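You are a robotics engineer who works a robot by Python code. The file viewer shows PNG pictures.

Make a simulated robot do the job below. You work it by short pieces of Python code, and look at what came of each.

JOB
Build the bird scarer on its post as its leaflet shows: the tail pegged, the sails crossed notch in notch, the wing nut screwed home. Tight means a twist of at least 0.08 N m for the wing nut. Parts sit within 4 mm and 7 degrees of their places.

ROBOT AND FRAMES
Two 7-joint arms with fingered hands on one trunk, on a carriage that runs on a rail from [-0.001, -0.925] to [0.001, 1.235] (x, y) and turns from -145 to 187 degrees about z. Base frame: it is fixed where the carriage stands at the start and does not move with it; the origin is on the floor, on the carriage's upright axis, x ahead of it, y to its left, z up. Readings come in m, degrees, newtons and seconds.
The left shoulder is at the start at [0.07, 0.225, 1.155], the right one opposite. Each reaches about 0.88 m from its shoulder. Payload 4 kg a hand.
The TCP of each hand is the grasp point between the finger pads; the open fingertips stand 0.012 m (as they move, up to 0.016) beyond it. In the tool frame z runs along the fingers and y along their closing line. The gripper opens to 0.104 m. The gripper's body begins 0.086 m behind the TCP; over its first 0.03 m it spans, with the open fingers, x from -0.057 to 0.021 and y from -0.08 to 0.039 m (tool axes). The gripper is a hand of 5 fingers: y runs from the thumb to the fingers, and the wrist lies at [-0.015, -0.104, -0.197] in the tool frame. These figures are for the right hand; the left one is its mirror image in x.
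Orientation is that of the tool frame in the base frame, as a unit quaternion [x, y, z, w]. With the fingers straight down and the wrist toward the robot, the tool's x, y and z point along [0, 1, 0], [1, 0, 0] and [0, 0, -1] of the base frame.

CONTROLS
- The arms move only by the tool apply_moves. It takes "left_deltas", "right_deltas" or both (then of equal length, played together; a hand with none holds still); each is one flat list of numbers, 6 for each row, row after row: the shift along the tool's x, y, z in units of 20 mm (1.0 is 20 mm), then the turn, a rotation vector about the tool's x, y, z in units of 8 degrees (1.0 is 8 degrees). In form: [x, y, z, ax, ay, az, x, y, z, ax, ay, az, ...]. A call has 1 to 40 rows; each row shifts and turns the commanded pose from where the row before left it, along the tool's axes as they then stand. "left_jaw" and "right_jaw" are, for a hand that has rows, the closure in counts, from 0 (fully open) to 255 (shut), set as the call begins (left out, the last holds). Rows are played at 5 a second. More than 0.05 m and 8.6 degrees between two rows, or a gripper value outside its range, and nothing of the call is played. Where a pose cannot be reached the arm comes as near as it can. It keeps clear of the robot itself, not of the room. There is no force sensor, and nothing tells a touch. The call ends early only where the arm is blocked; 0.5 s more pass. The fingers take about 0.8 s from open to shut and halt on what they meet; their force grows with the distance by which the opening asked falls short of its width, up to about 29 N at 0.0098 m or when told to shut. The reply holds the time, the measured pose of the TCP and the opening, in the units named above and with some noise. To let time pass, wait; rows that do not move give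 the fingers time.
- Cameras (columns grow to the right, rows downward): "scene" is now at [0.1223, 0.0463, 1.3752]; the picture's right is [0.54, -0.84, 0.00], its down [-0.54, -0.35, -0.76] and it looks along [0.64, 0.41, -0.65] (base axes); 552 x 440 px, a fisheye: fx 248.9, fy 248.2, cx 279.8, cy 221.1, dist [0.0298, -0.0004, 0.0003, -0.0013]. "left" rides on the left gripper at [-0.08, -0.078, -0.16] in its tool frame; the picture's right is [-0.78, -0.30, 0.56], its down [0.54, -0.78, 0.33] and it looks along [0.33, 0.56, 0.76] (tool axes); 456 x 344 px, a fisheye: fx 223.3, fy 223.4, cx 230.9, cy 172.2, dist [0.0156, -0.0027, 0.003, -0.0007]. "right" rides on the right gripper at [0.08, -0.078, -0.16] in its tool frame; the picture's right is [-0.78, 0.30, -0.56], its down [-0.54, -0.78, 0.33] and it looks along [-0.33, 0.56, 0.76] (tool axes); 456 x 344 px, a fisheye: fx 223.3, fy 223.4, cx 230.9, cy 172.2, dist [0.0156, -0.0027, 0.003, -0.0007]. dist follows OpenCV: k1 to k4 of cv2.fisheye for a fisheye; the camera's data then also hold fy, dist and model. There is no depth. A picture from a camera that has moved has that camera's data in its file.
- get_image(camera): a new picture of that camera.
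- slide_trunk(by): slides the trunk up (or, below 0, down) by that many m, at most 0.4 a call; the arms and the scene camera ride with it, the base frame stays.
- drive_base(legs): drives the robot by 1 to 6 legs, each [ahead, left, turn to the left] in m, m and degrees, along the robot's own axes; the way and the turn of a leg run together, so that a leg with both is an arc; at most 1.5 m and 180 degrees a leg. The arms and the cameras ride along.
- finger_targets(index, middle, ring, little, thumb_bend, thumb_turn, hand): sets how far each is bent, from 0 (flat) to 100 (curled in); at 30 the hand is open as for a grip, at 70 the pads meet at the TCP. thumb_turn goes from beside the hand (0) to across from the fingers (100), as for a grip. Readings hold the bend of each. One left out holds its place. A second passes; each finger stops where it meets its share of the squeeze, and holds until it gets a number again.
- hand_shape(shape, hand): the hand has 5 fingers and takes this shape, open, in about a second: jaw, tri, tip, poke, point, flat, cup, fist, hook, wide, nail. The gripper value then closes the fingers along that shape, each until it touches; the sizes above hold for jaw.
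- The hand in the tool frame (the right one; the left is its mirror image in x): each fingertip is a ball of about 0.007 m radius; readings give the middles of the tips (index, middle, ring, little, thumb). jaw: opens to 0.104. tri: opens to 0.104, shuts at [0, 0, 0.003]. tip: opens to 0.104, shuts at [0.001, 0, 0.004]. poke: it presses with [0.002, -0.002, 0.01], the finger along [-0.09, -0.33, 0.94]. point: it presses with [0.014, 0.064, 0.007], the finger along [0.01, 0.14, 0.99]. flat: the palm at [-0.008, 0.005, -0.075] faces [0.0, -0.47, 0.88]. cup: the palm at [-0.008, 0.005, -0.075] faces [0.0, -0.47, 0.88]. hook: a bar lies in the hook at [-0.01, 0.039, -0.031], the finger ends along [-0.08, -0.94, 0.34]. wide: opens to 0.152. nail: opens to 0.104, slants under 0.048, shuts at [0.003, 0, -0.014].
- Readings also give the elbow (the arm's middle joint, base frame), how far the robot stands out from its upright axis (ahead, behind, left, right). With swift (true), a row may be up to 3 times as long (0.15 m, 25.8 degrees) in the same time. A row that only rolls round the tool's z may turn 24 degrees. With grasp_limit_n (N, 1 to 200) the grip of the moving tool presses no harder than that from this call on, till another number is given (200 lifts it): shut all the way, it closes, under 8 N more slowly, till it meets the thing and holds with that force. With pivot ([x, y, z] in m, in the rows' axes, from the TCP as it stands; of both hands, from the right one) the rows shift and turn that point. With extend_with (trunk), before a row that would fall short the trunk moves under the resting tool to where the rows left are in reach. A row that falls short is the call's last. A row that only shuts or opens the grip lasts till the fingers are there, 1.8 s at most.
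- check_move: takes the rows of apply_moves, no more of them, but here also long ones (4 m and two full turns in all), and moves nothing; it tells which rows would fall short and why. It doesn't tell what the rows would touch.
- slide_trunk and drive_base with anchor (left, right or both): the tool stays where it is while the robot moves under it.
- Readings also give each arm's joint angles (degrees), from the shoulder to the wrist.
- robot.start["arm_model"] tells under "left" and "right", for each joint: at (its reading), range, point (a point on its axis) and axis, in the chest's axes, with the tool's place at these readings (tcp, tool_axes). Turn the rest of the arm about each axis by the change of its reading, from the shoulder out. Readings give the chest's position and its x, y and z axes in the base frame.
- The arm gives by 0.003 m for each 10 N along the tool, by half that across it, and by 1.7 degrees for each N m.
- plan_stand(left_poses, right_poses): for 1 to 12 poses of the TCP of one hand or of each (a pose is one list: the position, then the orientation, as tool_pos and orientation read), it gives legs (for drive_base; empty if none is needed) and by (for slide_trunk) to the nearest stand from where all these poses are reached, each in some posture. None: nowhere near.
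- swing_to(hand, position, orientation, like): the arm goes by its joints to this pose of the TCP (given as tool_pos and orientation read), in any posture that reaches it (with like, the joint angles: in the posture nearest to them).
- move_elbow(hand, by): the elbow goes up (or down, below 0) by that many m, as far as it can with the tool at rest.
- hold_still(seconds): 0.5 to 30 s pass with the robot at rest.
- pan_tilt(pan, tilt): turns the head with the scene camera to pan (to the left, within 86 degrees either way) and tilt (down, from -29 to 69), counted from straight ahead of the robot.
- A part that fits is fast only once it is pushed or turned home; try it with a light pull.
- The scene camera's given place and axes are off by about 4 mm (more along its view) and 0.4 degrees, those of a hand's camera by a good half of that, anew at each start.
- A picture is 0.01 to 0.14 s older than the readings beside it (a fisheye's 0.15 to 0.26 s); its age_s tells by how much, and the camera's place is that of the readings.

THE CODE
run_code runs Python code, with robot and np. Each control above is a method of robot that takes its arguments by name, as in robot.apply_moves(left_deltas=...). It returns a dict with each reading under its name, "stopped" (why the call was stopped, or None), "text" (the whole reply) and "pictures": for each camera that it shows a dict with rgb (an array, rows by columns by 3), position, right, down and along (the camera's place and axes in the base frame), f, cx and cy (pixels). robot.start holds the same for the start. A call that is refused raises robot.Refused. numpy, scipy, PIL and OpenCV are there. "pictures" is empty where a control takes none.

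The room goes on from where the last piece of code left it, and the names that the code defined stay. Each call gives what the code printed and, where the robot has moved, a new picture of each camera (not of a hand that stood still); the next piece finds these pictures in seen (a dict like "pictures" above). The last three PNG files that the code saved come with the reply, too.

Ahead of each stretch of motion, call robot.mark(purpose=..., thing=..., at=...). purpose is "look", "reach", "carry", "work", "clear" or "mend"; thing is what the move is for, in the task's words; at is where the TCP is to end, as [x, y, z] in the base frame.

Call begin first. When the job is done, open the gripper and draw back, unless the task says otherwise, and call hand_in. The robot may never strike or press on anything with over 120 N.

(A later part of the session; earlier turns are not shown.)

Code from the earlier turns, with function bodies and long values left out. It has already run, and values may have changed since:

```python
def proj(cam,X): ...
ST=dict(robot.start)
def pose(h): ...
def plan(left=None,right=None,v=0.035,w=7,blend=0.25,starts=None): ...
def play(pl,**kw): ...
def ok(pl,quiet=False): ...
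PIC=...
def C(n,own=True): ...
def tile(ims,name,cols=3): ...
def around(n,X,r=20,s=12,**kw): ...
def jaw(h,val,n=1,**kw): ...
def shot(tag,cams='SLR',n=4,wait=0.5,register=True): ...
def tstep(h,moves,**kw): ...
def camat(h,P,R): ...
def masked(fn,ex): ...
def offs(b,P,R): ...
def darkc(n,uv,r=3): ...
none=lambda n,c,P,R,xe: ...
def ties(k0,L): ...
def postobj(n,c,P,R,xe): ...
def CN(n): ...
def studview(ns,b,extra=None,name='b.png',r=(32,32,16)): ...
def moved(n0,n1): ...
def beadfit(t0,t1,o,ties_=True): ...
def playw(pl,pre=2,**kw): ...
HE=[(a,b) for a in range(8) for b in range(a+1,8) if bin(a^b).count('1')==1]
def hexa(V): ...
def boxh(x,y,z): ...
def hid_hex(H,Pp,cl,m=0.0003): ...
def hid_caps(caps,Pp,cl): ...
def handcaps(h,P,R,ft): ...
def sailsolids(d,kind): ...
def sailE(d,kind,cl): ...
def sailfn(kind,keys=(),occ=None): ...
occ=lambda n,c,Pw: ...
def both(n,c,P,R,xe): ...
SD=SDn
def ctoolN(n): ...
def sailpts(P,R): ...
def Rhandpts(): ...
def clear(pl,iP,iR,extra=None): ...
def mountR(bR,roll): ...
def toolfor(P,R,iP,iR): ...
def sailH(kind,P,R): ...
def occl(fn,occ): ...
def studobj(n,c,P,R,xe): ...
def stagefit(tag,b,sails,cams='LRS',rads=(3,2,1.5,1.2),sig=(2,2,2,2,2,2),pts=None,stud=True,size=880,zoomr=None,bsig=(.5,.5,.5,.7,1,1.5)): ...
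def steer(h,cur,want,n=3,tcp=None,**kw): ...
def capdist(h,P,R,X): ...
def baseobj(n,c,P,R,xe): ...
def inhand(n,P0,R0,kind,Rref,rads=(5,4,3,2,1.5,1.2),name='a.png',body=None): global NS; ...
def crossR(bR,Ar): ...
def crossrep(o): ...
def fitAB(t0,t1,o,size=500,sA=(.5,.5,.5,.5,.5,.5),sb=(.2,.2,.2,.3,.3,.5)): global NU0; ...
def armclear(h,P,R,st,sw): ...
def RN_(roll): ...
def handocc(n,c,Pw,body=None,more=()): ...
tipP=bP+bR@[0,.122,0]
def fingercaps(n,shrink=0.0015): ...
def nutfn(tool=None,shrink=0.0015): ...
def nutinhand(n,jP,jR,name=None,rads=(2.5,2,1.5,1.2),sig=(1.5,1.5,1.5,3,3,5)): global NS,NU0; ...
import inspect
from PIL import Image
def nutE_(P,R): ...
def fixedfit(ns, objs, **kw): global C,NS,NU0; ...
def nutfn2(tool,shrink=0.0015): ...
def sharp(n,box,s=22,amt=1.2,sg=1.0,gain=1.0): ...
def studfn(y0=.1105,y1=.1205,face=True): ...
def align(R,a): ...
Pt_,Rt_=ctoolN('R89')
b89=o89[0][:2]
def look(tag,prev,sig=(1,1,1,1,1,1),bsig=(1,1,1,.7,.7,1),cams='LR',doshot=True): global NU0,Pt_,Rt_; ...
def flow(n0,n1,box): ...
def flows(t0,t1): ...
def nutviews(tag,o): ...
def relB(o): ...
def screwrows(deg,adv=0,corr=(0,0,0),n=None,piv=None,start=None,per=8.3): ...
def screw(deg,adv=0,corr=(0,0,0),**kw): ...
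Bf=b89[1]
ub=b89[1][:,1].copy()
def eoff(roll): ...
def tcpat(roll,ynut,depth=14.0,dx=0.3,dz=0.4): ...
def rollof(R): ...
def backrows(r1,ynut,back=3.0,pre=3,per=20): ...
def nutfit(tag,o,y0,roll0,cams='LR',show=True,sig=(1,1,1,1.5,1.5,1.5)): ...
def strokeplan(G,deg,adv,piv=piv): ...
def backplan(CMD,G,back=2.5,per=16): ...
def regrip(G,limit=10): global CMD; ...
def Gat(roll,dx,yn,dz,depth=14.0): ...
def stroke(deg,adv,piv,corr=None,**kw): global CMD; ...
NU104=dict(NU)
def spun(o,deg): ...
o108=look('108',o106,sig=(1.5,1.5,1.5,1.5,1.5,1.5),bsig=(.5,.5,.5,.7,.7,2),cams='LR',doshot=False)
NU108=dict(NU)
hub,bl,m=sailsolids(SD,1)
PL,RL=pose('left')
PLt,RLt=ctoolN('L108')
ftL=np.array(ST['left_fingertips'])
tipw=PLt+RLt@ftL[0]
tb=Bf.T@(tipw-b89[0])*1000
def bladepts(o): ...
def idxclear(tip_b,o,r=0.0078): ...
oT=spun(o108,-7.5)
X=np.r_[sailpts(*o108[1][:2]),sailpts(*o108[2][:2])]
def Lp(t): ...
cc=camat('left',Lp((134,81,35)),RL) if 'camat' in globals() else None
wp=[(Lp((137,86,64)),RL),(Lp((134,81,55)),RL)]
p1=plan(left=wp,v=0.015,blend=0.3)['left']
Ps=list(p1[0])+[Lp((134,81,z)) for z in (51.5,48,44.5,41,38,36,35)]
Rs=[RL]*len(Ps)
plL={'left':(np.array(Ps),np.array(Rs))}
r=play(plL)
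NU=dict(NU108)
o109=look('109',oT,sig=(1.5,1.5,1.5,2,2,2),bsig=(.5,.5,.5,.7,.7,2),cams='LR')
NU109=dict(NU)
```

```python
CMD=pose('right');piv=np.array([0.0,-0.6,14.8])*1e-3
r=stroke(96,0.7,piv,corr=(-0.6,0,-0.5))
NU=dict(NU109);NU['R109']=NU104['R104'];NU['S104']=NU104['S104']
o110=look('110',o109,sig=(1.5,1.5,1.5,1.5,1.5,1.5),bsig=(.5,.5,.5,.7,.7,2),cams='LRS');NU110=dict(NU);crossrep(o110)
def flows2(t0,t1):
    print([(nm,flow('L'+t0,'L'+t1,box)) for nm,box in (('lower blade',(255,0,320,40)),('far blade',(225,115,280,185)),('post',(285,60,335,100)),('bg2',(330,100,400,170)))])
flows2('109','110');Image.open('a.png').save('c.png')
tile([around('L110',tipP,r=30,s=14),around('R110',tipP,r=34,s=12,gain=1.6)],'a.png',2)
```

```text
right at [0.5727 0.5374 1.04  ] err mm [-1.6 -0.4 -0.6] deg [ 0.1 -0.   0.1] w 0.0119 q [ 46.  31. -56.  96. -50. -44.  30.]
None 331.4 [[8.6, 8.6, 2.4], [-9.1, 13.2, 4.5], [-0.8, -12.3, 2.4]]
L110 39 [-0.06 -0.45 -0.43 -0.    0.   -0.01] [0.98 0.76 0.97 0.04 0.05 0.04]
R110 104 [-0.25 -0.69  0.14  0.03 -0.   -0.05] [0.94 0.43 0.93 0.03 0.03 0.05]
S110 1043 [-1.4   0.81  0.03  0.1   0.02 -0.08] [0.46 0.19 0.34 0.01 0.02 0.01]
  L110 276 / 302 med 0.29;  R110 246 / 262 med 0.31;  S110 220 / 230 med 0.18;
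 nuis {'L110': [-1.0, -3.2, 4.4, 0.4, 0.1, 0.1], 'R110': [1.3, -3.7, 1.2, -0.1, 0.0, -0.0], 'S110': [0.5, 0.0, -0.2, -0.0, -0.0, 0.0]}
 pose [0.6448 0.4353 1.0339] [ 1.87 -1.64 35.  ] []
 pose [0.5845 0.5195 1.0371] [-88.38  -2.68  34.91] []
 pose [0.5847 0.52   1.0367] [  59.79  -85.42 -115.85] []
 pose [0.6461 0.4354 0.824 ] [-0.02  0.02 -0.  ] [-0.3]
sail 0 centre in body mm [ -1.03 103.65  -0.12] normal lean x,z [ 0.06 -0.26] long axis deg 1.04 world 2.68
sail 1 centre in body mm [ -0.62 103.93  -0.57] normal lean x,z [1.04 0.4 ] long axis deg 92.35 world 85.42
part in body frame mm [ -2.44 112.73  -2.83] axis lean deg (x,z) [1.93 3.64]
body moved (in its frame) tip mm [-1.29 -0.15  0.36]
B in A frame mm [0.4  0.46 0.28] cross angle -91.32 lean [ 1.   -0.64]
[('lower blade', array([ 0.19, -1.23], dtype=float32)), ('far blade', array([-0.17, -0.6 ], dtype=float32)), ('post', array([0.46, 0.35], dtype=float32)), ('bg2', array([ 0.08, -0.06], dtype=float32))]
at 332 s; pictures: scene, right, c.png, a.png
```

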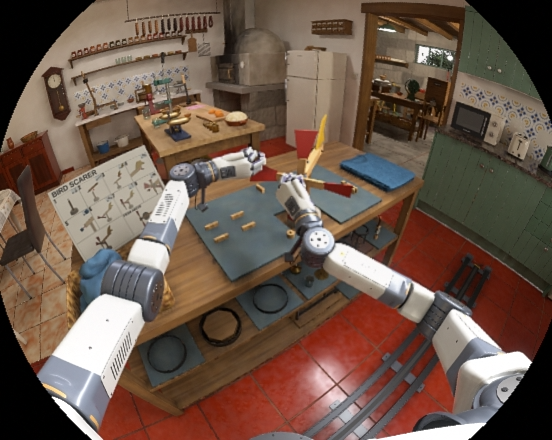

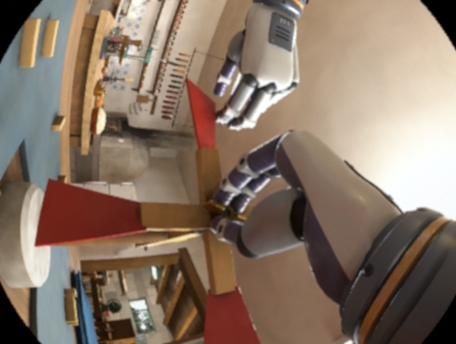

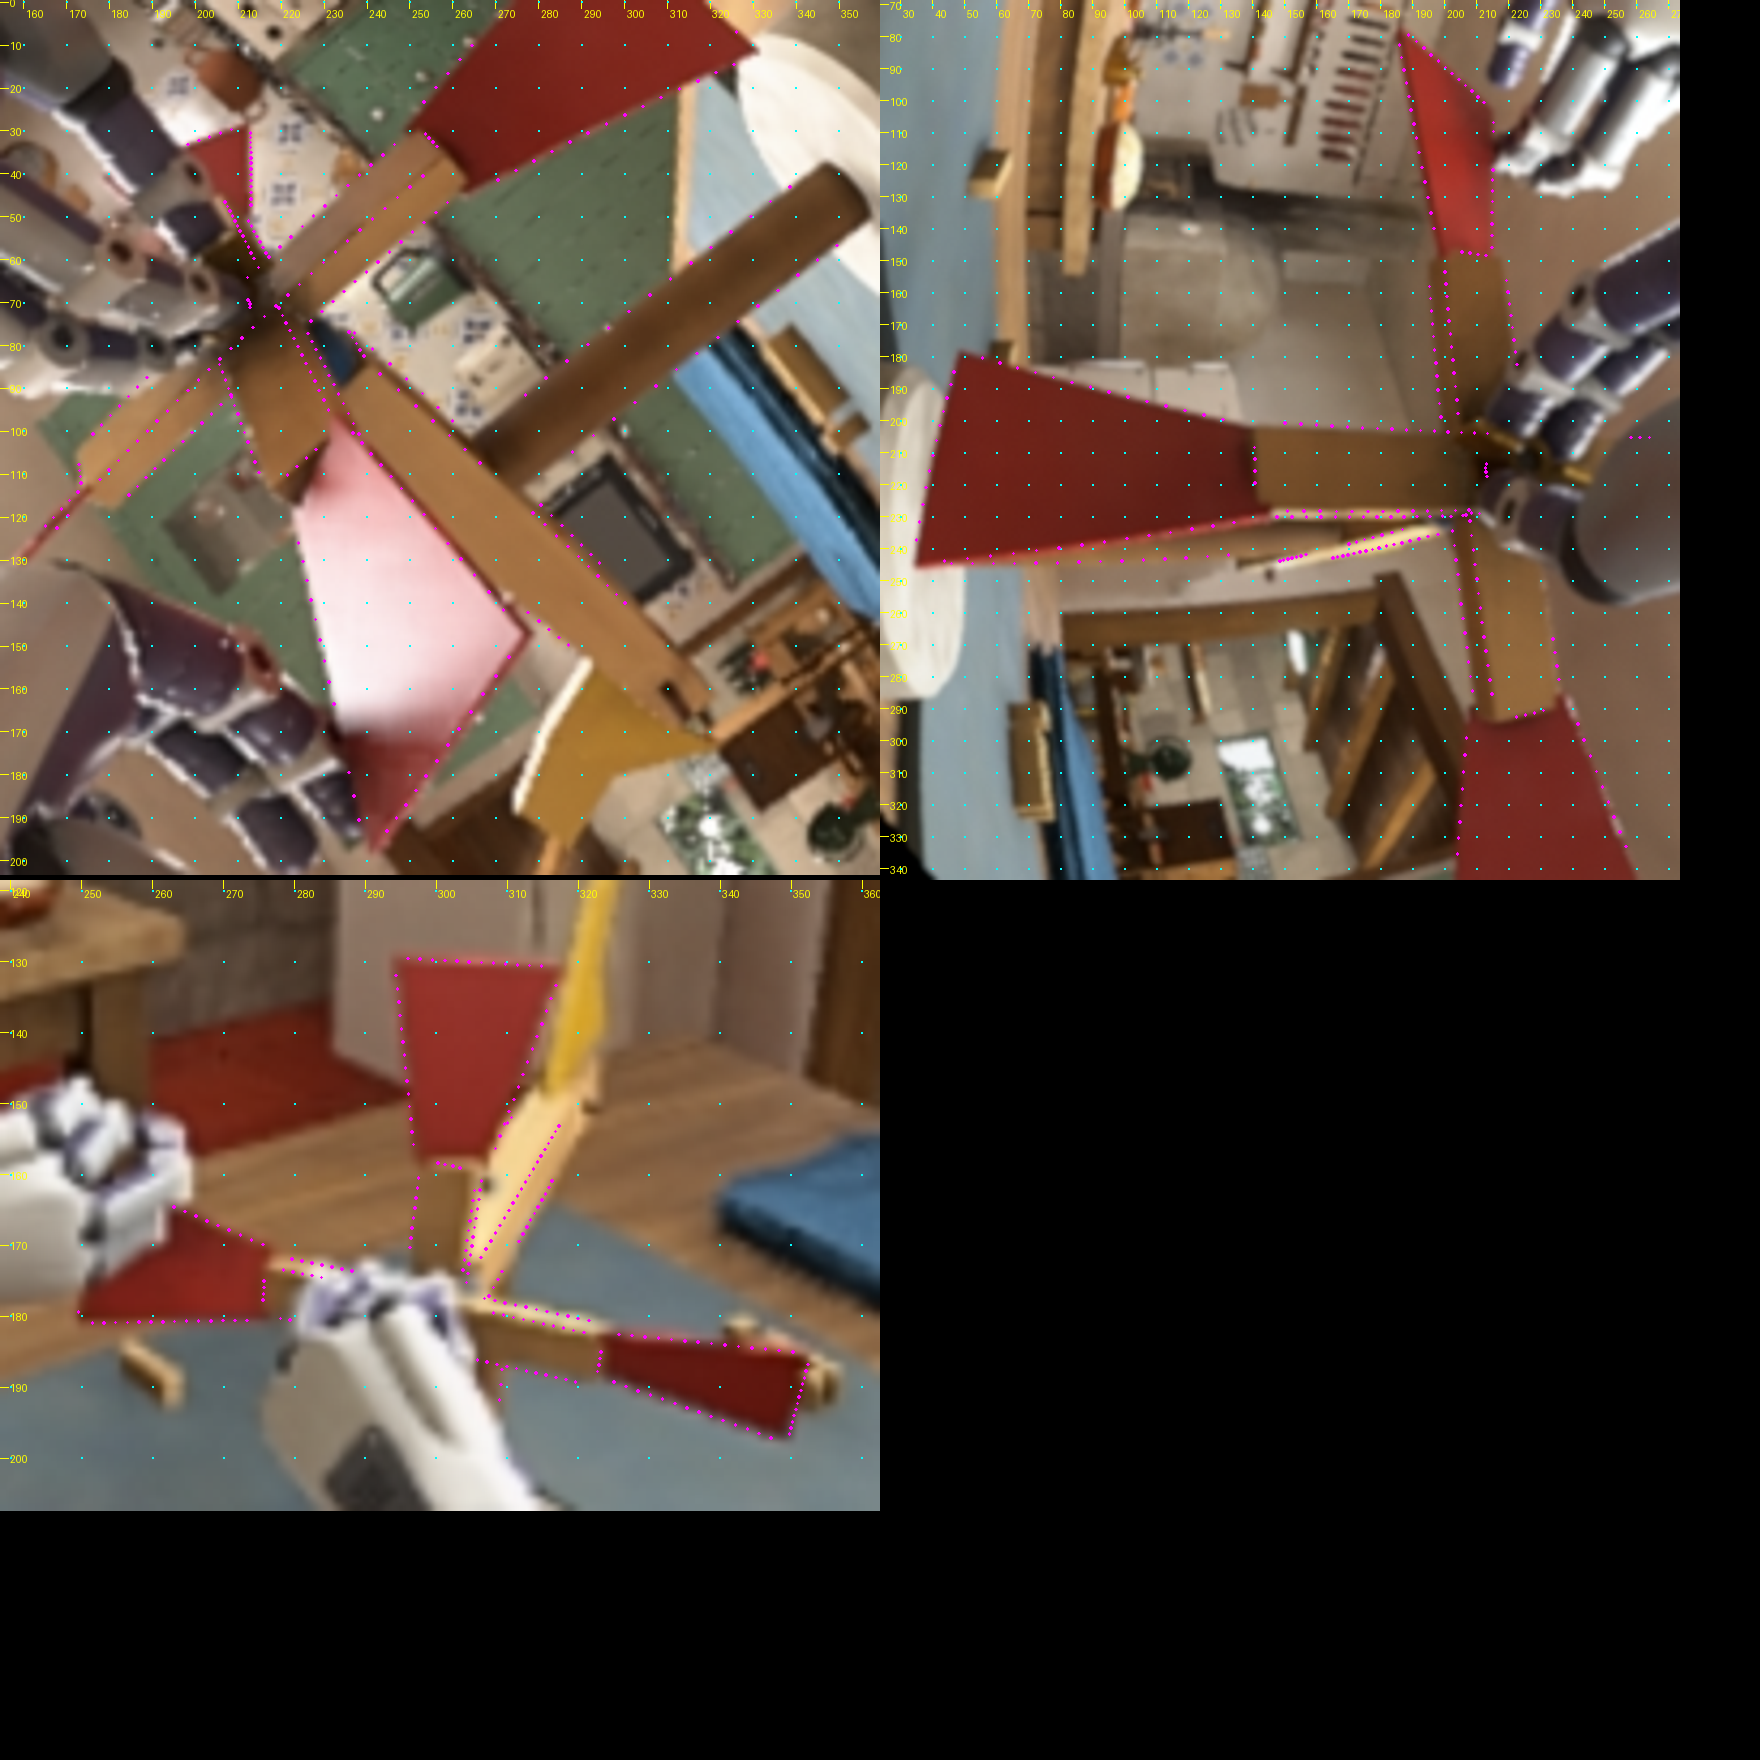

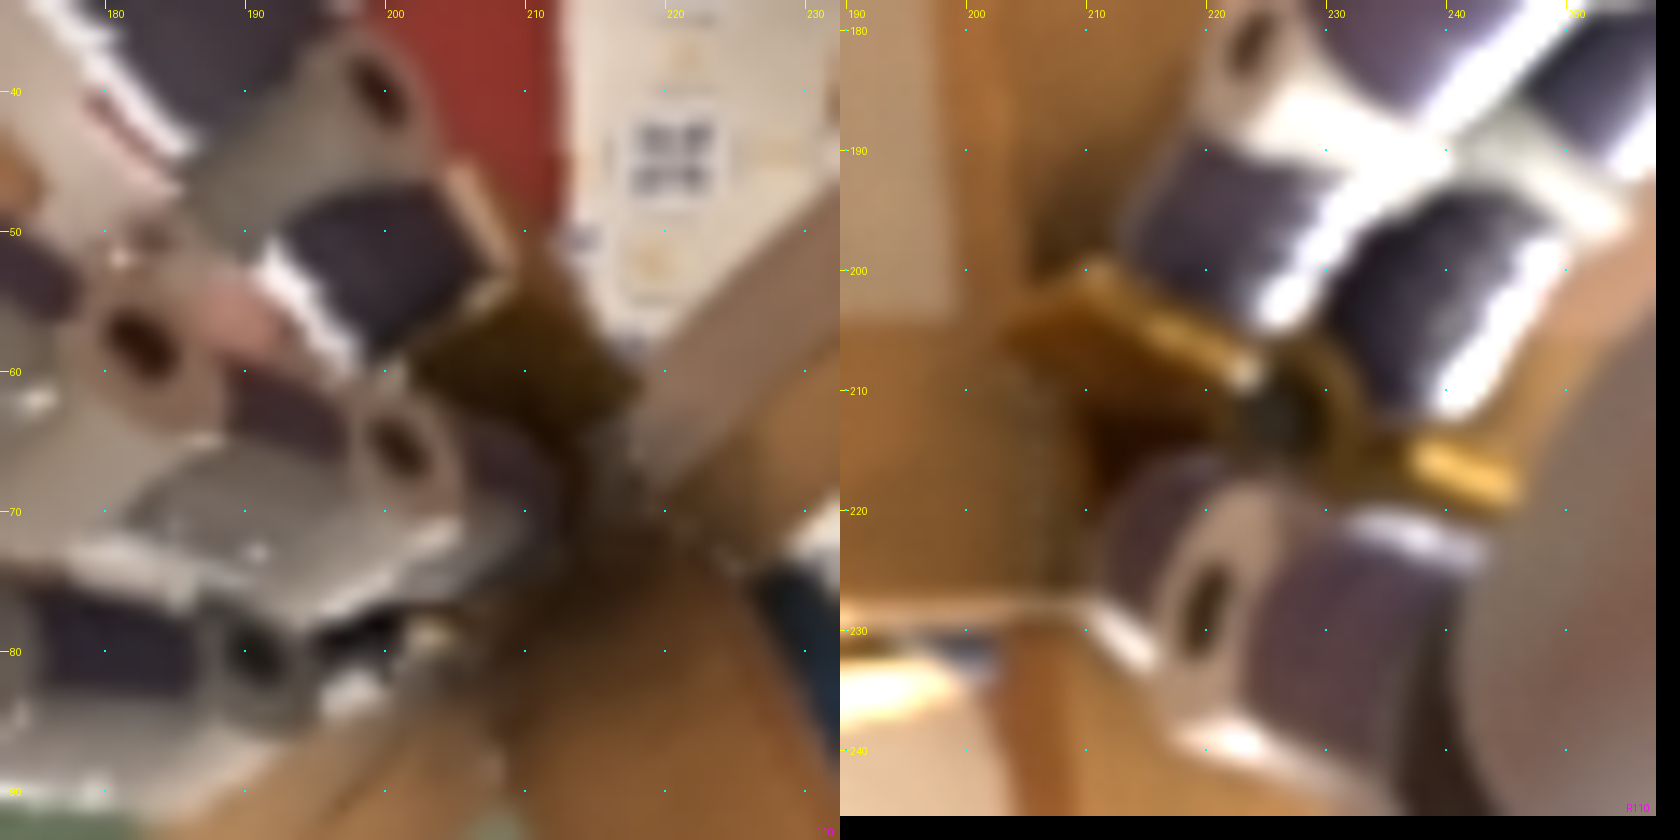

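```python
piv=np.array([-0.6,-0.8,14.2])*1e-3
r=stroke(48,0.3,piv,corr=(0,0,-0.5))
NU=dict(NU110)
o111=look('111',o110,sig=(1.5,1.5,1.5,1.5,1.5,1.5),bsig=(.5,.5,.5,.7,.7,2),cams='LRS');NU111=dict(NU);crossrep(o111)
flows2('110','111')
tile([around('L111',tipP,r=30,s=14),around('R111',tipP,r=34,s=12,gain=1.6)],'a.png',2)
```

```text
right at [0.5742 0.5359 1.0428] err mm [-0.1 -1.5  2. ] deg [ 0.1 -0.3  0.4] w 0.0095 q [ 40.  15. -48.  81. -86. -61.  87.]
None 334.1 [[8.8, 8.9, 4.1], [-8.6, 13.2, 2.7], [0.1, -12.8, 4.0]]
L111 28 [ 0.07 -0.08  0.01 -0.04 -0.01 -0.  ] [0.98 0.98 1.   0.05 0.05 0.05]
R111 108 [-0.06  0.12  0.07 -0.01 -0.01 -0.05] [0.98 0.96 0.97 0.04 0.03 0.04]
S111 1069 [-1.75  1.28 -0.12  0.1   0.03 -0.05] [0.44 0.17 0.34 0.01 0.02 0.01]
  L111 283 / 292 med 0.3;  R111 215 / 233 med 0.2;  S111 217 / 227 med 0.18;
 nuis {'L111': [-0.9, -5.4, 6.1, 0.6, -0.1, 0.1], 'R111': [0.6, -3.8, 1.3, -0.0, 0.0, -0.1], 'S111': [0.7, -0.4, -0.3, -0.0, 0.0, 0.0]}
 pose [0.6446 0.4351 1.0341] [ 1.97 -0.98 34.93] []
 pose [0.5848 0.519  1.037 ] [-88.33  -2.35  35.08] []
 pose [0.5847 0.5197 1.0366] [  59.29  -85.48 -111.96] []
 pose [0.6459 0.4353 0.824 ] [0.02 0.03 0.  ] [-0.3]
sail 0 centre in body mm [ -0.96 103.08  -0.64] normal lean x,z [-0.19 -0.3 ] long axis deg 1.36 world 2.35
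sail 1 centre in body mm [ -0.67 103.76  -1.01] normal lean x,z [-2.44  0.38] long axis deg 92.8 world 85.48
part in body frame mm [  1.3  112.33  -2.9 ] axis lean deg (x,z) [-2.25  4.11]
body moved (in its frame) tip mm [-0.11 -0.12  0.41]
B in A frame mm [0.28 0.37 0.68] cross angle -91.45 lean [-2.23 -0.73]
[('lower blade', array([-0.2 , -0.08], dtype=float32)), ('far blade', array([-0.71,  0.33], dtype=float32)), ('post', array([-0.26, -0.05], dtype=float32)), ('bg2', array([-0.14,  0.03], dtype=float32))]
at 335 s; pictures: scene, right, a.png
```

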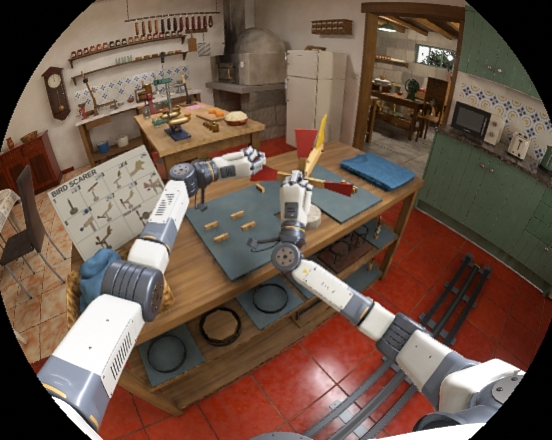

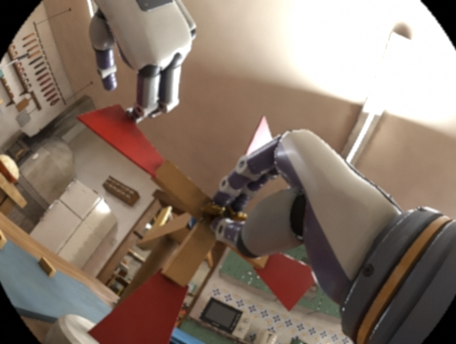

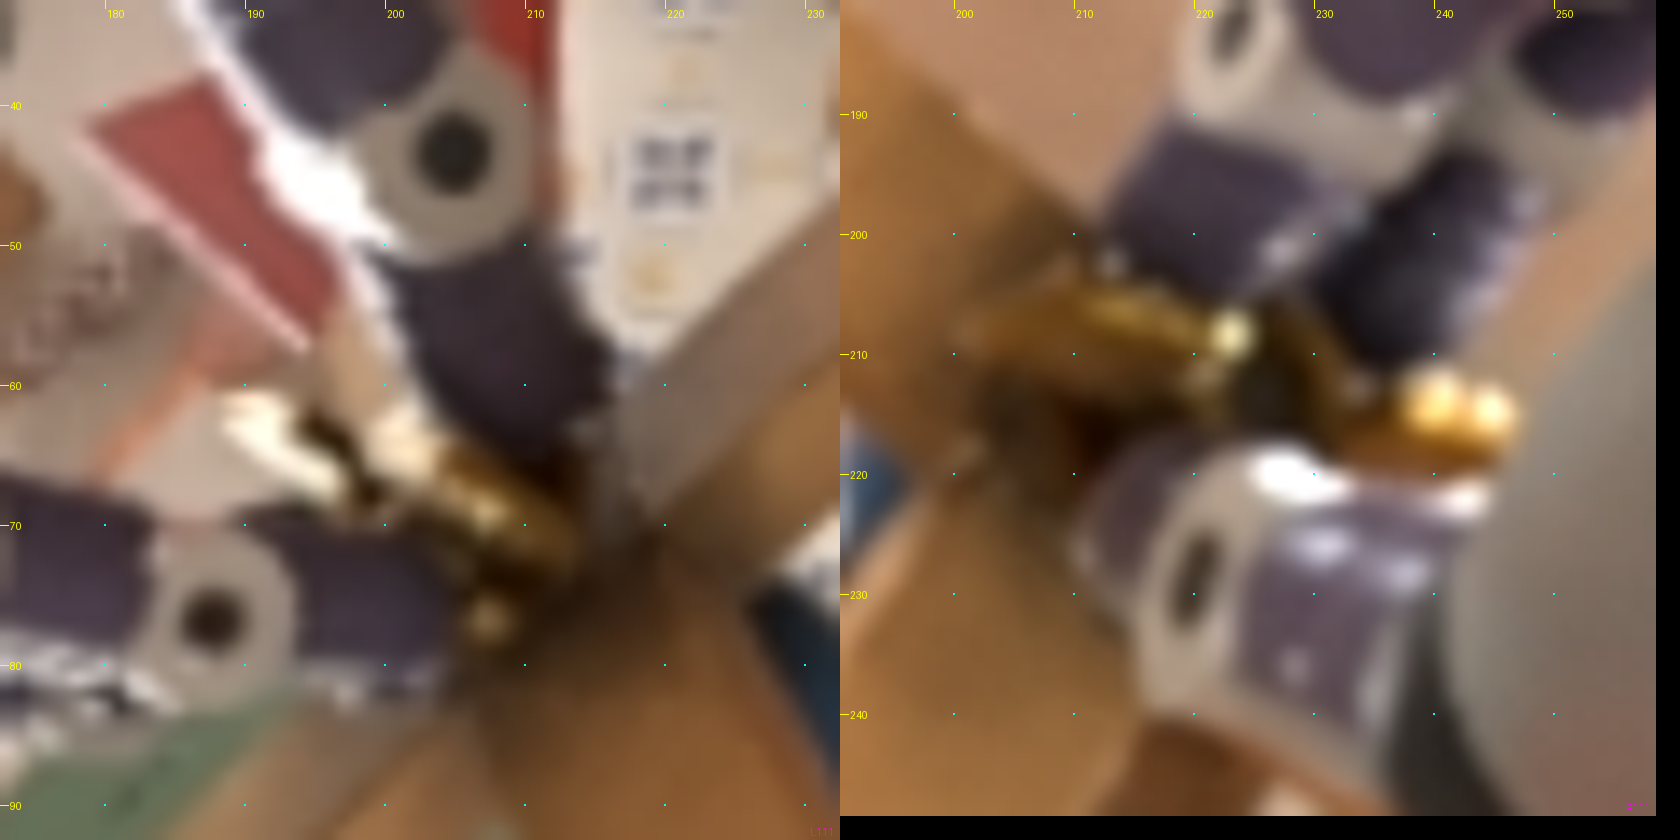

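```python
r=stroke(32,0.1,piv,corr=(-0.3,0,-0.6))
NU=dict(NU111)
o112=look('112',o111,sig=(1.5,1.5,1.5,1.5,1.5,1.5),bsig=(.5,.5,.5,.7,.7,2),cams='LRS');NU112=dict(NU);crossrep(o112)
flows2('111','112')
tile([around('L112',tipP,r=30,s=14),around('R112',tipP,r=34,s=12,gain=1.6)],'a.png',2)
```

```text
right at [0.5727 0.5354 1.0414] err mm [-1.  -1.5  0.9] deg [ 0.  -0.5  0.1] w 0.0107 q [ 42.   4. -44.  70. -91. -77. 114.]
None 335.9 [[8.8, 8.9, 4.1], [-8.6, 13.2, 2.7], [0.2, -12.8, 2.4]]
L112 35 [-0.05 -0.02  0.02 -0.04  0.01 -0.03] [0.89 0.69 0.94 0.04 0.05 0.04]
R112 20 [ 0.56  0.46  0.16 -0.01  0.03 -0.03] [0.96 0.96 0.99 0.05 0.05 0.05]
S112 1065 [-1.36  1.1  -0.32  0.09  0.02 -0.05] [0.46 0.19 0.31 0.01 0.02 0.01]
  L112 274 / 287 med 0.28;  R112 231 / 253 med 0.3;  S112 242 / 249 med 0.2;
 nuis {'L112': [0.3, -3.1, 6.4, 0.6, -0.3, -0.1], 'R112': [0.9, -0.8, 0.5, 0.1, 0.0, -0.2], 'S112': [0.6, -0.3, -0.5, -0.0, 0.0, 0.0]}
 pose [0.645  0.435  1.0342] [ 1.99 -0.56 36.33] []
 pose [0.583  0.5176 1.0369] [-88.17  -2.14  35.35] []
 pose [0.5836 0.5187 1.0367] [  58.22  -85.49 -110.92] []
 pose [0.6457 0.4357 0.824 ] [-0.    0.03 -0.  ] [-0.3]
sail 0 centre in body mm [ -1.02 103.25  -0.87] normal lean x,z [ 0.93 -0.17] long axis deg 1.61 world 2.14
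sail 1 centre in body mm [  0.12 103.78  -1.12] normal lean x,z [-1.03  0.4 ] long axis deg 93.23 world 85.49
part in body frame mm [  2.75 110.67  -1.92] axis lean deg (x,z) [-3.01  2.55]
body moved (in its frame) tip mm [-2.7  -0.23  0.19]
B in A frame mm [1.12 0.28 0.55] cross angle -91.62 lean [-1.94 -0.62]
[('lower blade', array([ 0.12, -1.31], dtype=float32)), ('far blade', array([-1.05, -0.78], dtype=float32)), ('post', array([ 0.01, -0.05], dtype=float32)), ('bg2', array([ 0.05, -0.01], dtype=float32))]
at 343 s; pictures: scene, right, a.png
```

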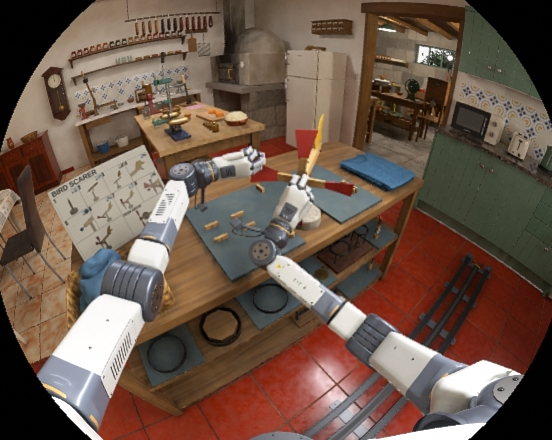

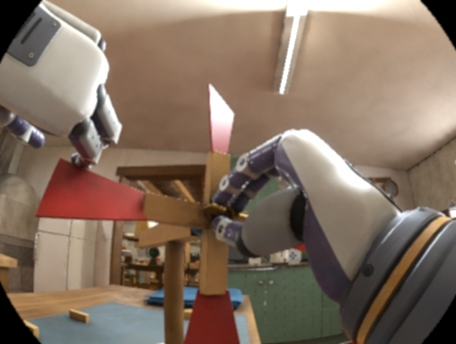

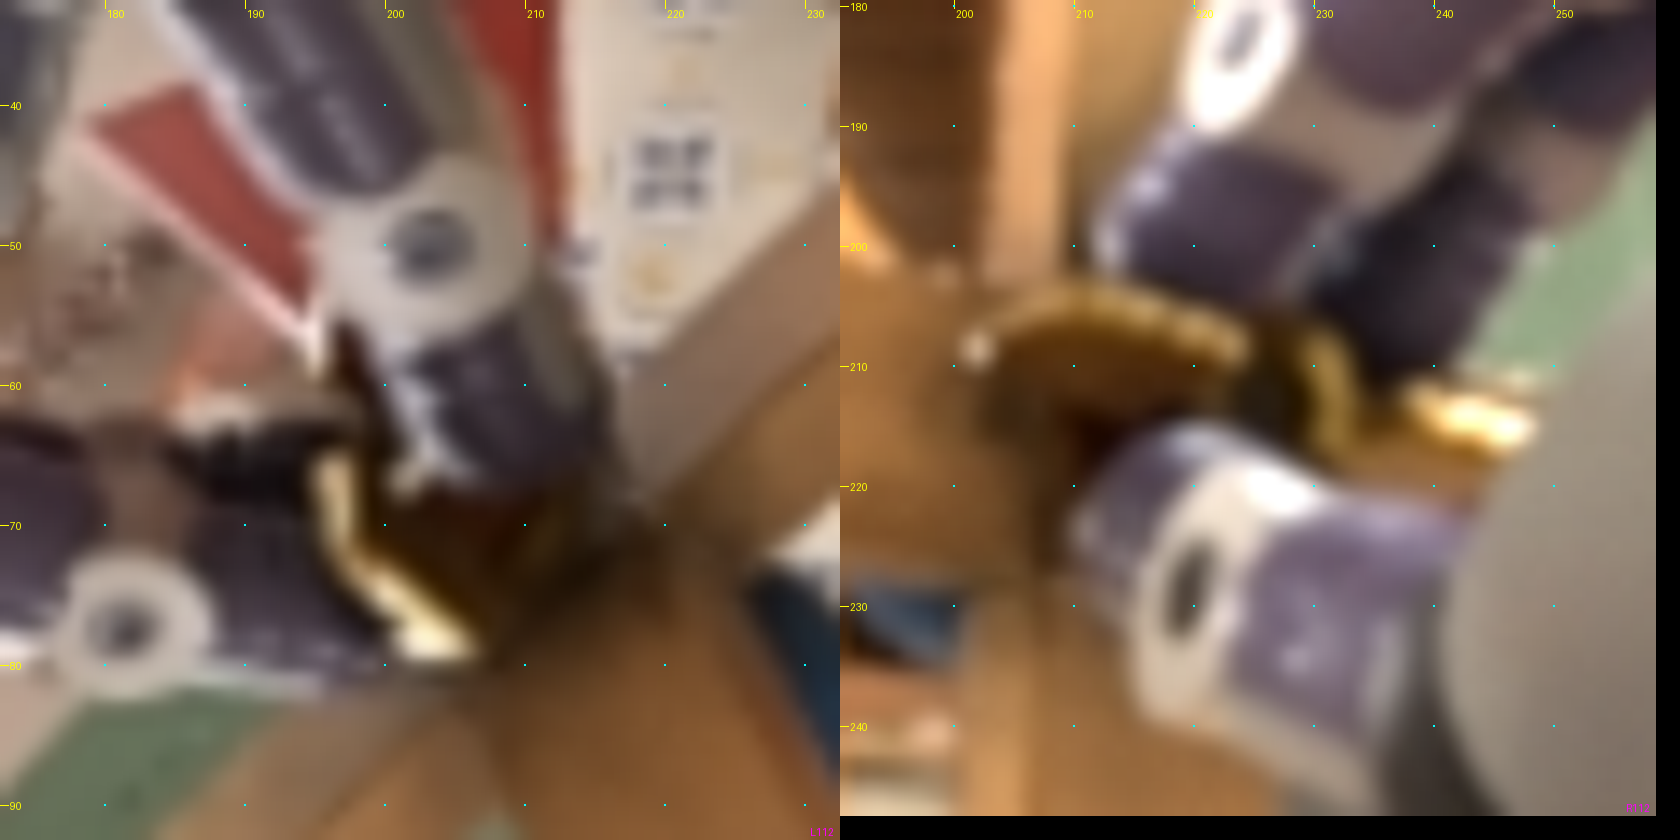

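```python
st=PIC['R108']['st'];p108=Bf.T@(np.array(st['right_tool_pos'])-b89[0])*1000;dB=Bf.T@(o112[2][0]-o108[2][0])*1000;print(p108,dB)
G4=(b89[0]+Bf@(p108+[dB[0]*0.8,-1.6,0.3])*1e-3,RN_(-170))
CMD=((CMD[0]+pose('right')[0])/2,CMD[1])
pl=backplan(CMD,G4,back=4);assert ok(pl,True)
robot.mark(purpose='reach',thing='wing nut',at=G4[0].tolist())
r=play(pl,right_jaw=108,grasp_limit_n=10);CMD=G4;print(r['stopped'])
NU=dict(NU109)
o113=look('113',o112,sig=(1.5,1.5,1.5,1.5,1.5,1.5),bsig=(.5,.5,.5,.7,.7,2),cams='LR');NU113=dict(NU);crossrep(o113)
n113=nutfit('113',o113,7.2,-170)
print('axis pt in tool',Rt_.T@(o113[2][0]+o113[0][1]@[0,.0072,.0005]-Pt_)*1000)
flows2('112','113')
tile([around('L113',tipP,r=26,s=16),around('R113',tipP,r=34,s=12)],'a.png',2)
```

```text
[  2.9759 125.2981   2.9422] [-2.4295 -0.7273 -0.1223]
right at [0.574  0.5356 1.0395] err mm [ 0.4 -0.7 -0.9] deg [ 0.2 -0.2  0.3] w 0.0598 q [ 93.  24. -95.  86.  41. -80. -80.]
None
L113 45 [ 0.11  0.1   0.19 -0.    0.01 -0.04] [0.98 0.79 0.98 0.04 0.05 0.04]
R113 219 [ 1.25 -2.05  0.06  0.02 -0.07 -0.13] [0.5  0.47 0.64 0.02 0.03 0.03]
  L113 275 / 299 med 0.26;  R113 286 / 309 med 0.21;
 nuis {'L113': [1.3, -2.1, 3.9, 0.4, 0.2, 0.1], 'R113': [1.4, -1.9, -0.3, -0.2, -0.1, -0.0]}
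 pose [0.6452 0.435  1.0342] [ 1.77 -0.73 36.37] []
 pose [0.5826 0.5172 1.0373] [-89.34  -2.35  35.98] []
 pose [0.5823 0.5188 1.0371] [  57.4   -85.85 -111.9 ] []
 pose [0.6453 0.4353 0.824 ] [-0.   -0.03  0.  ] [-0.4]
sail 0 centre in body mm [ -1.66 103.4   -0.09] normal lean x,z [ 0.37 -1.12] long axis deg 1.63 world 2.35
sail 1 centre in body mm [ -0.95 104.87  -0.29] normal lean x,z [0.83 0.45] long axis deg 92.8 world 85.85
part in body frame mm [ -1.39 113.75   4.44] axis lean deg (x,z) [ 2.85 -3.55]
body moved (in its frame) tip mm [ 0.1  -0.22 -0.45]
B in A frame mm [0.69 0.19 1.48] cross angle -91.17 lean [ 0.5  -1.55]
  L113 111 / 133 med 0.35;  R113 103 / 137 med 0.46;
 nuis {'L113': [-0.0, 0.0, 0.0, -0.0, 0.0, -0.0], 'R113': [-0.0, 0.0, -0.1, 0.0, 0.0, 0.0]}
 pose [0.5764 0.5258 1.0376] [  84.51   10.79 -147.47] []
nut from B centre [-0.59  9.18  0.24] lean [2.9 3.6] wing roll -169.0 | in tool [ 1.8 -0.3 13.9] [-2.9  3.   0.9]
axis pt in tool [ 1.1231 -0.4853 15.8809]
[('lower blade', array([ 0.09, -0.05], dtype=float32)), ('far blade', array([-0.92, -1.43], dtype=float32)), ('post', array([0.29, 0.35], dtype=float32)), ('bg2', array([ 0.01, -0.02], dtype=float32))]
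at 350 s; pictures: scene, right, b.png, a.png
```

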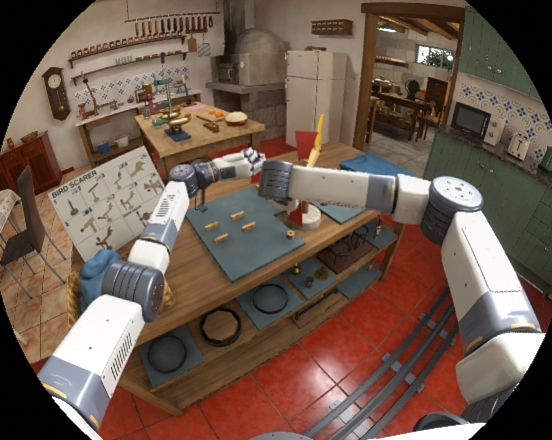

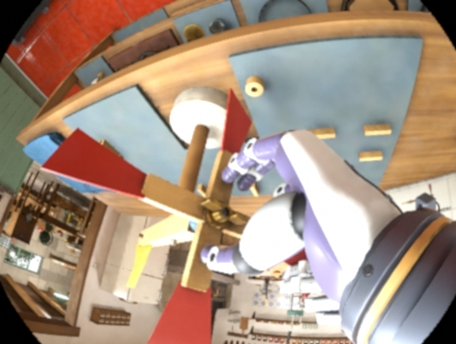

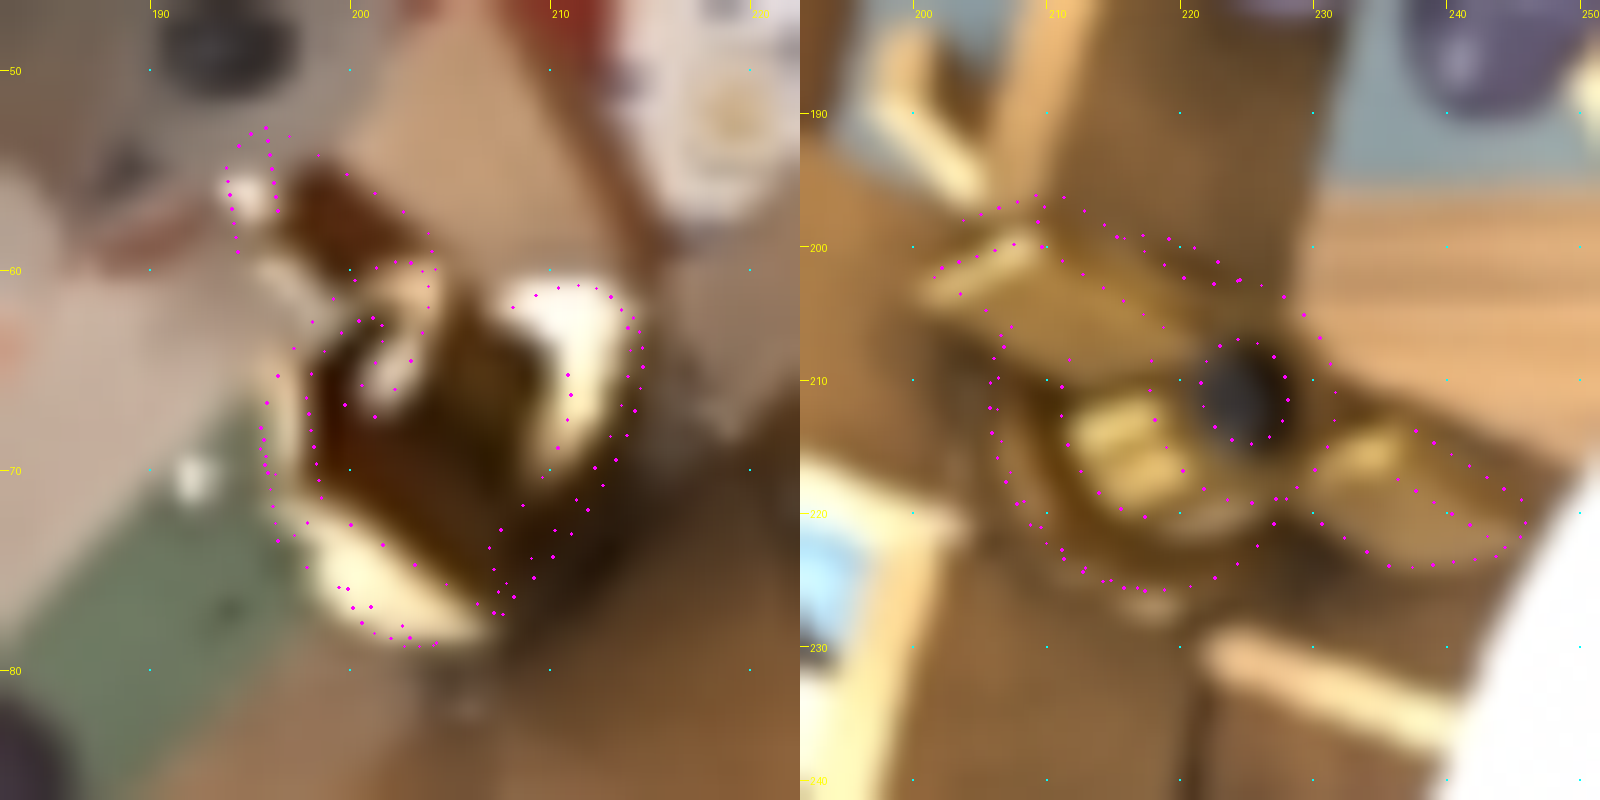

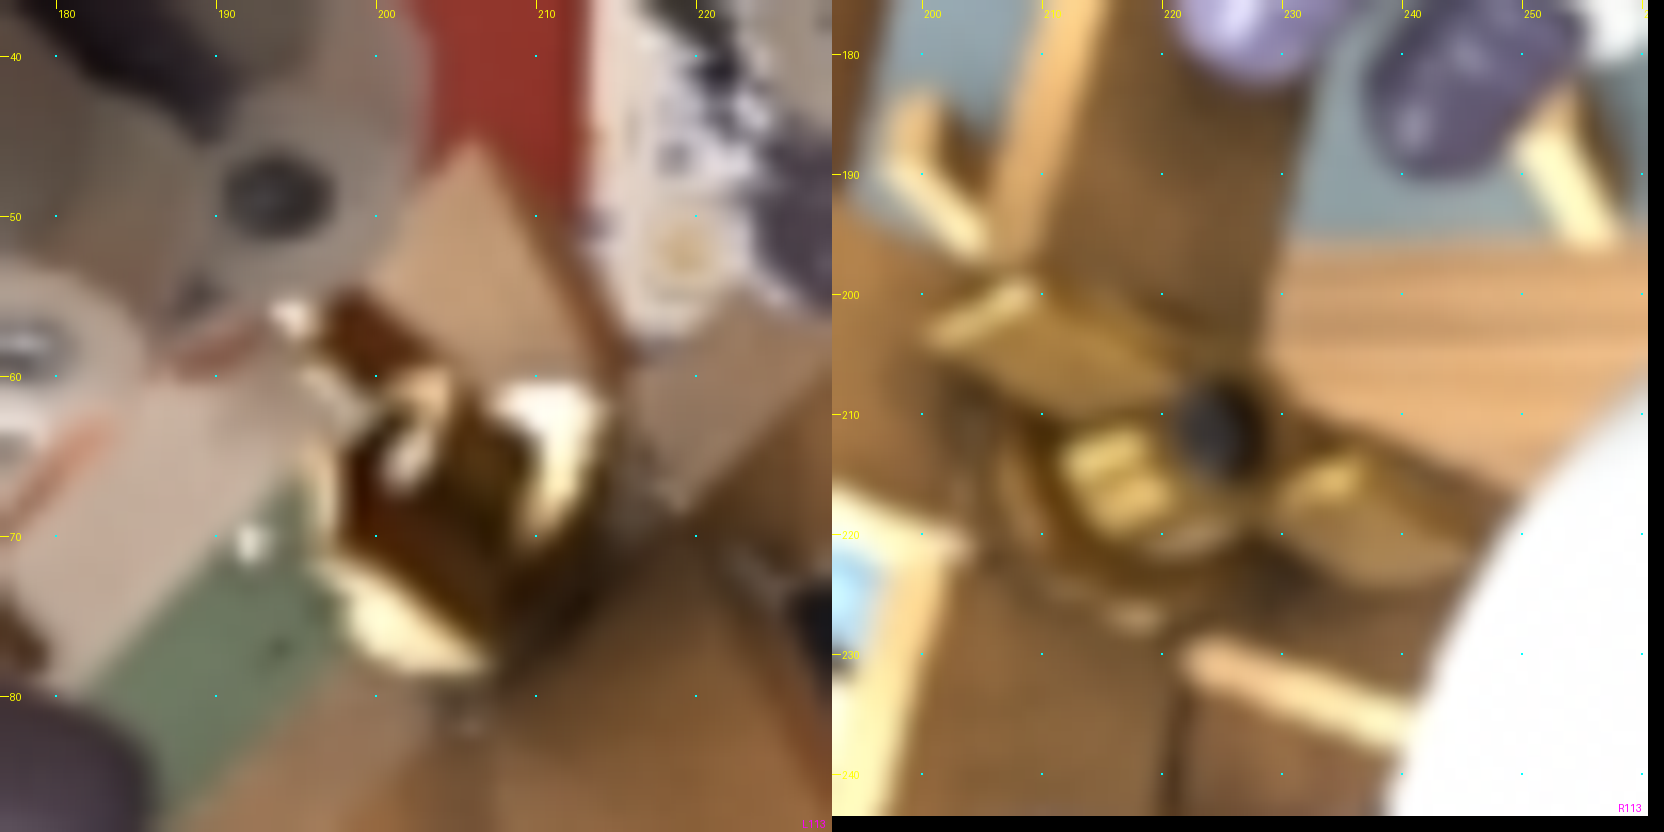

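```python
robot.mark(purpose='reach',thing='wing nut',at=(pose('right')[0]-ub*0.0015).tolist())
r=tstep('right',[((1.0,0.0,1.6),(0,0,0),2)],right_jaw=170,grasp_limit_n=10)
r=jaw('right',255,grasp_limit_n=10)
shot('114','LR',wait=0)
NU=dict(NU113)
o114=look('114',o113,sig=(1.5,1.5,1.5,1.5,1.5,1.5),bsig=(.5,.5,.5,.7,.7,2),cams='LR',doshot=False);NU114=dict(NU)
ap=Rt_.T@(o114[2][0]+o114[0][1]@[0,.0075,.0005]-Pt_);print('axis pt in tool',ap*1000)
assert np.linalg.norm(ap[:2])<0.003 and 0.0115<ap[2]<0.0175
CMD=pose('right');piv=ap.copy()
r=stroke(64,0.45,piv,corr=(-0.4,0,-0.3))
NU=dict(NU114)
o115=look('115',o114,sig=(1.5,1.5,1.5,1.5,1.5,1.5),bsig=(.5,.5,.5,.7,.7,2),cams='LR');NU115=dict(NU);crossrep(o115)
flows2('114','115')
tile([around('L114',tipP,r=30,s=14),around('R114',tipP,r=34,s=12),around('L115',tipP,r=30,s=14),around('R115',tipP,r=34,s=12,gain=1.4)],'a.png',2)
```

```text
right moved mm [ 0.2 -1.   0.4] at [0.5742 0.5345 1.0399] w 0.0323 t 351.0
right width 0.0133 [65.0, 65.0, 96.0, 97.0, 65.0, 100.0] [[8.7, 13.0, 3.7], [-9.1, 13.7, 3.8], [-25.0, -6.9, -57.3], [-36.9, -8.1, -63.5], [1.6, -11.4, 2.0]]
L114 24 [-0.04 -0.53 -0.22 -0.01  0.    0.  ] [0.91 0.8  0.94 0.04 0.05 0.05]
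R114 197 [ 0.02 -0.82  0.5   0.22 -0.04 -0.06] [0.47 0.7  0.63 0.02 0.03 0.03]
  L114 244 / 268 med 0.29;  R114 280 / 293 med 0.2;
 nuis {'L114': [1.0, -1.2, 3.1, 0.3, 0.1, 0.1], 'R114': [0.9, -1.8, 1.2, -0.2, -0.1, -0.0]}
 pose [0.6455 0.435  1.0343] [ 1.93 -1.06 36.38] []
 pose [0.583  0.5169 1.0374] [-89.08  -2.52  36.65] []
 pose [0.5818 0.5185 1.0378] [  55.88  -85.94 -110.79] []
 pose [0.645  0.4353 0.824 ] [-0.02 -0.02  0.  ] [-0.3]
sail 0 centre in body mm [ -1.71 103.    -0.29] normal lean x,z [-0.3 -1. ] long axis deg 1.45 world 2.52
sail 1 centre in body mm [ -1.67 104.97   0.03] normal lean x,z [1.25 0.33] long axis deg 92.35 world 85.94
part in body frame mm [ -1.9  111.87   3.32] axis lean deg (x,z) [ 2.85 -3.78]
body moved (in its frame) tip mm [ 0.16 -0.08  0.4 ]
axis pt in tool [ 1.0873 -1.9336 13.5839]
right at [0.5733 0.5349 1.0421] err mm [0.6 0.4 0.1] deg [-0.   0.2  0.2] w 0.0099 q [ 72.  38. -77. 100.   4. -52. -26.]
None 354.5 [[8.7, 10.4, 2.2], [-8.8, 12.9, 3.7], [0.0, -9.9, 3.1]]
L115 23 [ 0.01  0.04 -0.02 -0.05 -0.01  0.03] [0.99 0.75 0.99 0.04 0.05 0.04]
R115 377 [ 0.61 -3.81 -1.14  0.06 -0.07 -0.06] [0.32 0.45 0.38 0.03 0.02 0.04]
  L115 264 / 283 med 0.27;  R115 241 / 273 med 0.19;
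 nuis {'L115': [1.3, -3.3, 2.6, 0.1, -0.0, 0.2], 'R115': [2.8, -1.7, -1.6, 0.0, 0.0, -0.1]}
 pose [0.6453 0.4348 1.0342] [ 2.18 -1.39 35.55] []
 pose [0.5836 0.5179 1.0379] [-87.47  -2.9   35.5 ] []
 pose [0.5836 0.5188 1.0372] [  62.36  -85.08 -116.66] []
 pose [0.6454 0.4352 0.824 ] [ 0.02 -0.01 -0.  ] [-0.3]
sail 0 centre in body mm [ -1.8  103.57  -0.28] normal lean x,z [-0.01  0.34] long axis deg 1.51 world 2.9
sail 1 centre in body mm [ -1.29 104.25  -0.94] normal lean x,z [-0.19  0.1 ] long axis deg 92.97 world 85.08
part in body frame mm [ -4.95 113.44   2.03] axis lean deg (x,z) [ 3.86 -0.17]
body moved (in its frame) tip mm [ 1.51 -0.1   0.51]
B in A frame mm [0.48 0.68 0.67] cross angle -91.45 lean [-0.18  0.23]
[('lower blade', array([0.12, 3.58], dtype=float32)), ('far blade', array([4.68, 0.51], dtype=float32)), ('post', array([0.53, 0.48], dtype=float32)), ('bg2', array([ 0.12, -0.08], dtype=float32))]
at 355 s; pictures: scene, right, a.png
```

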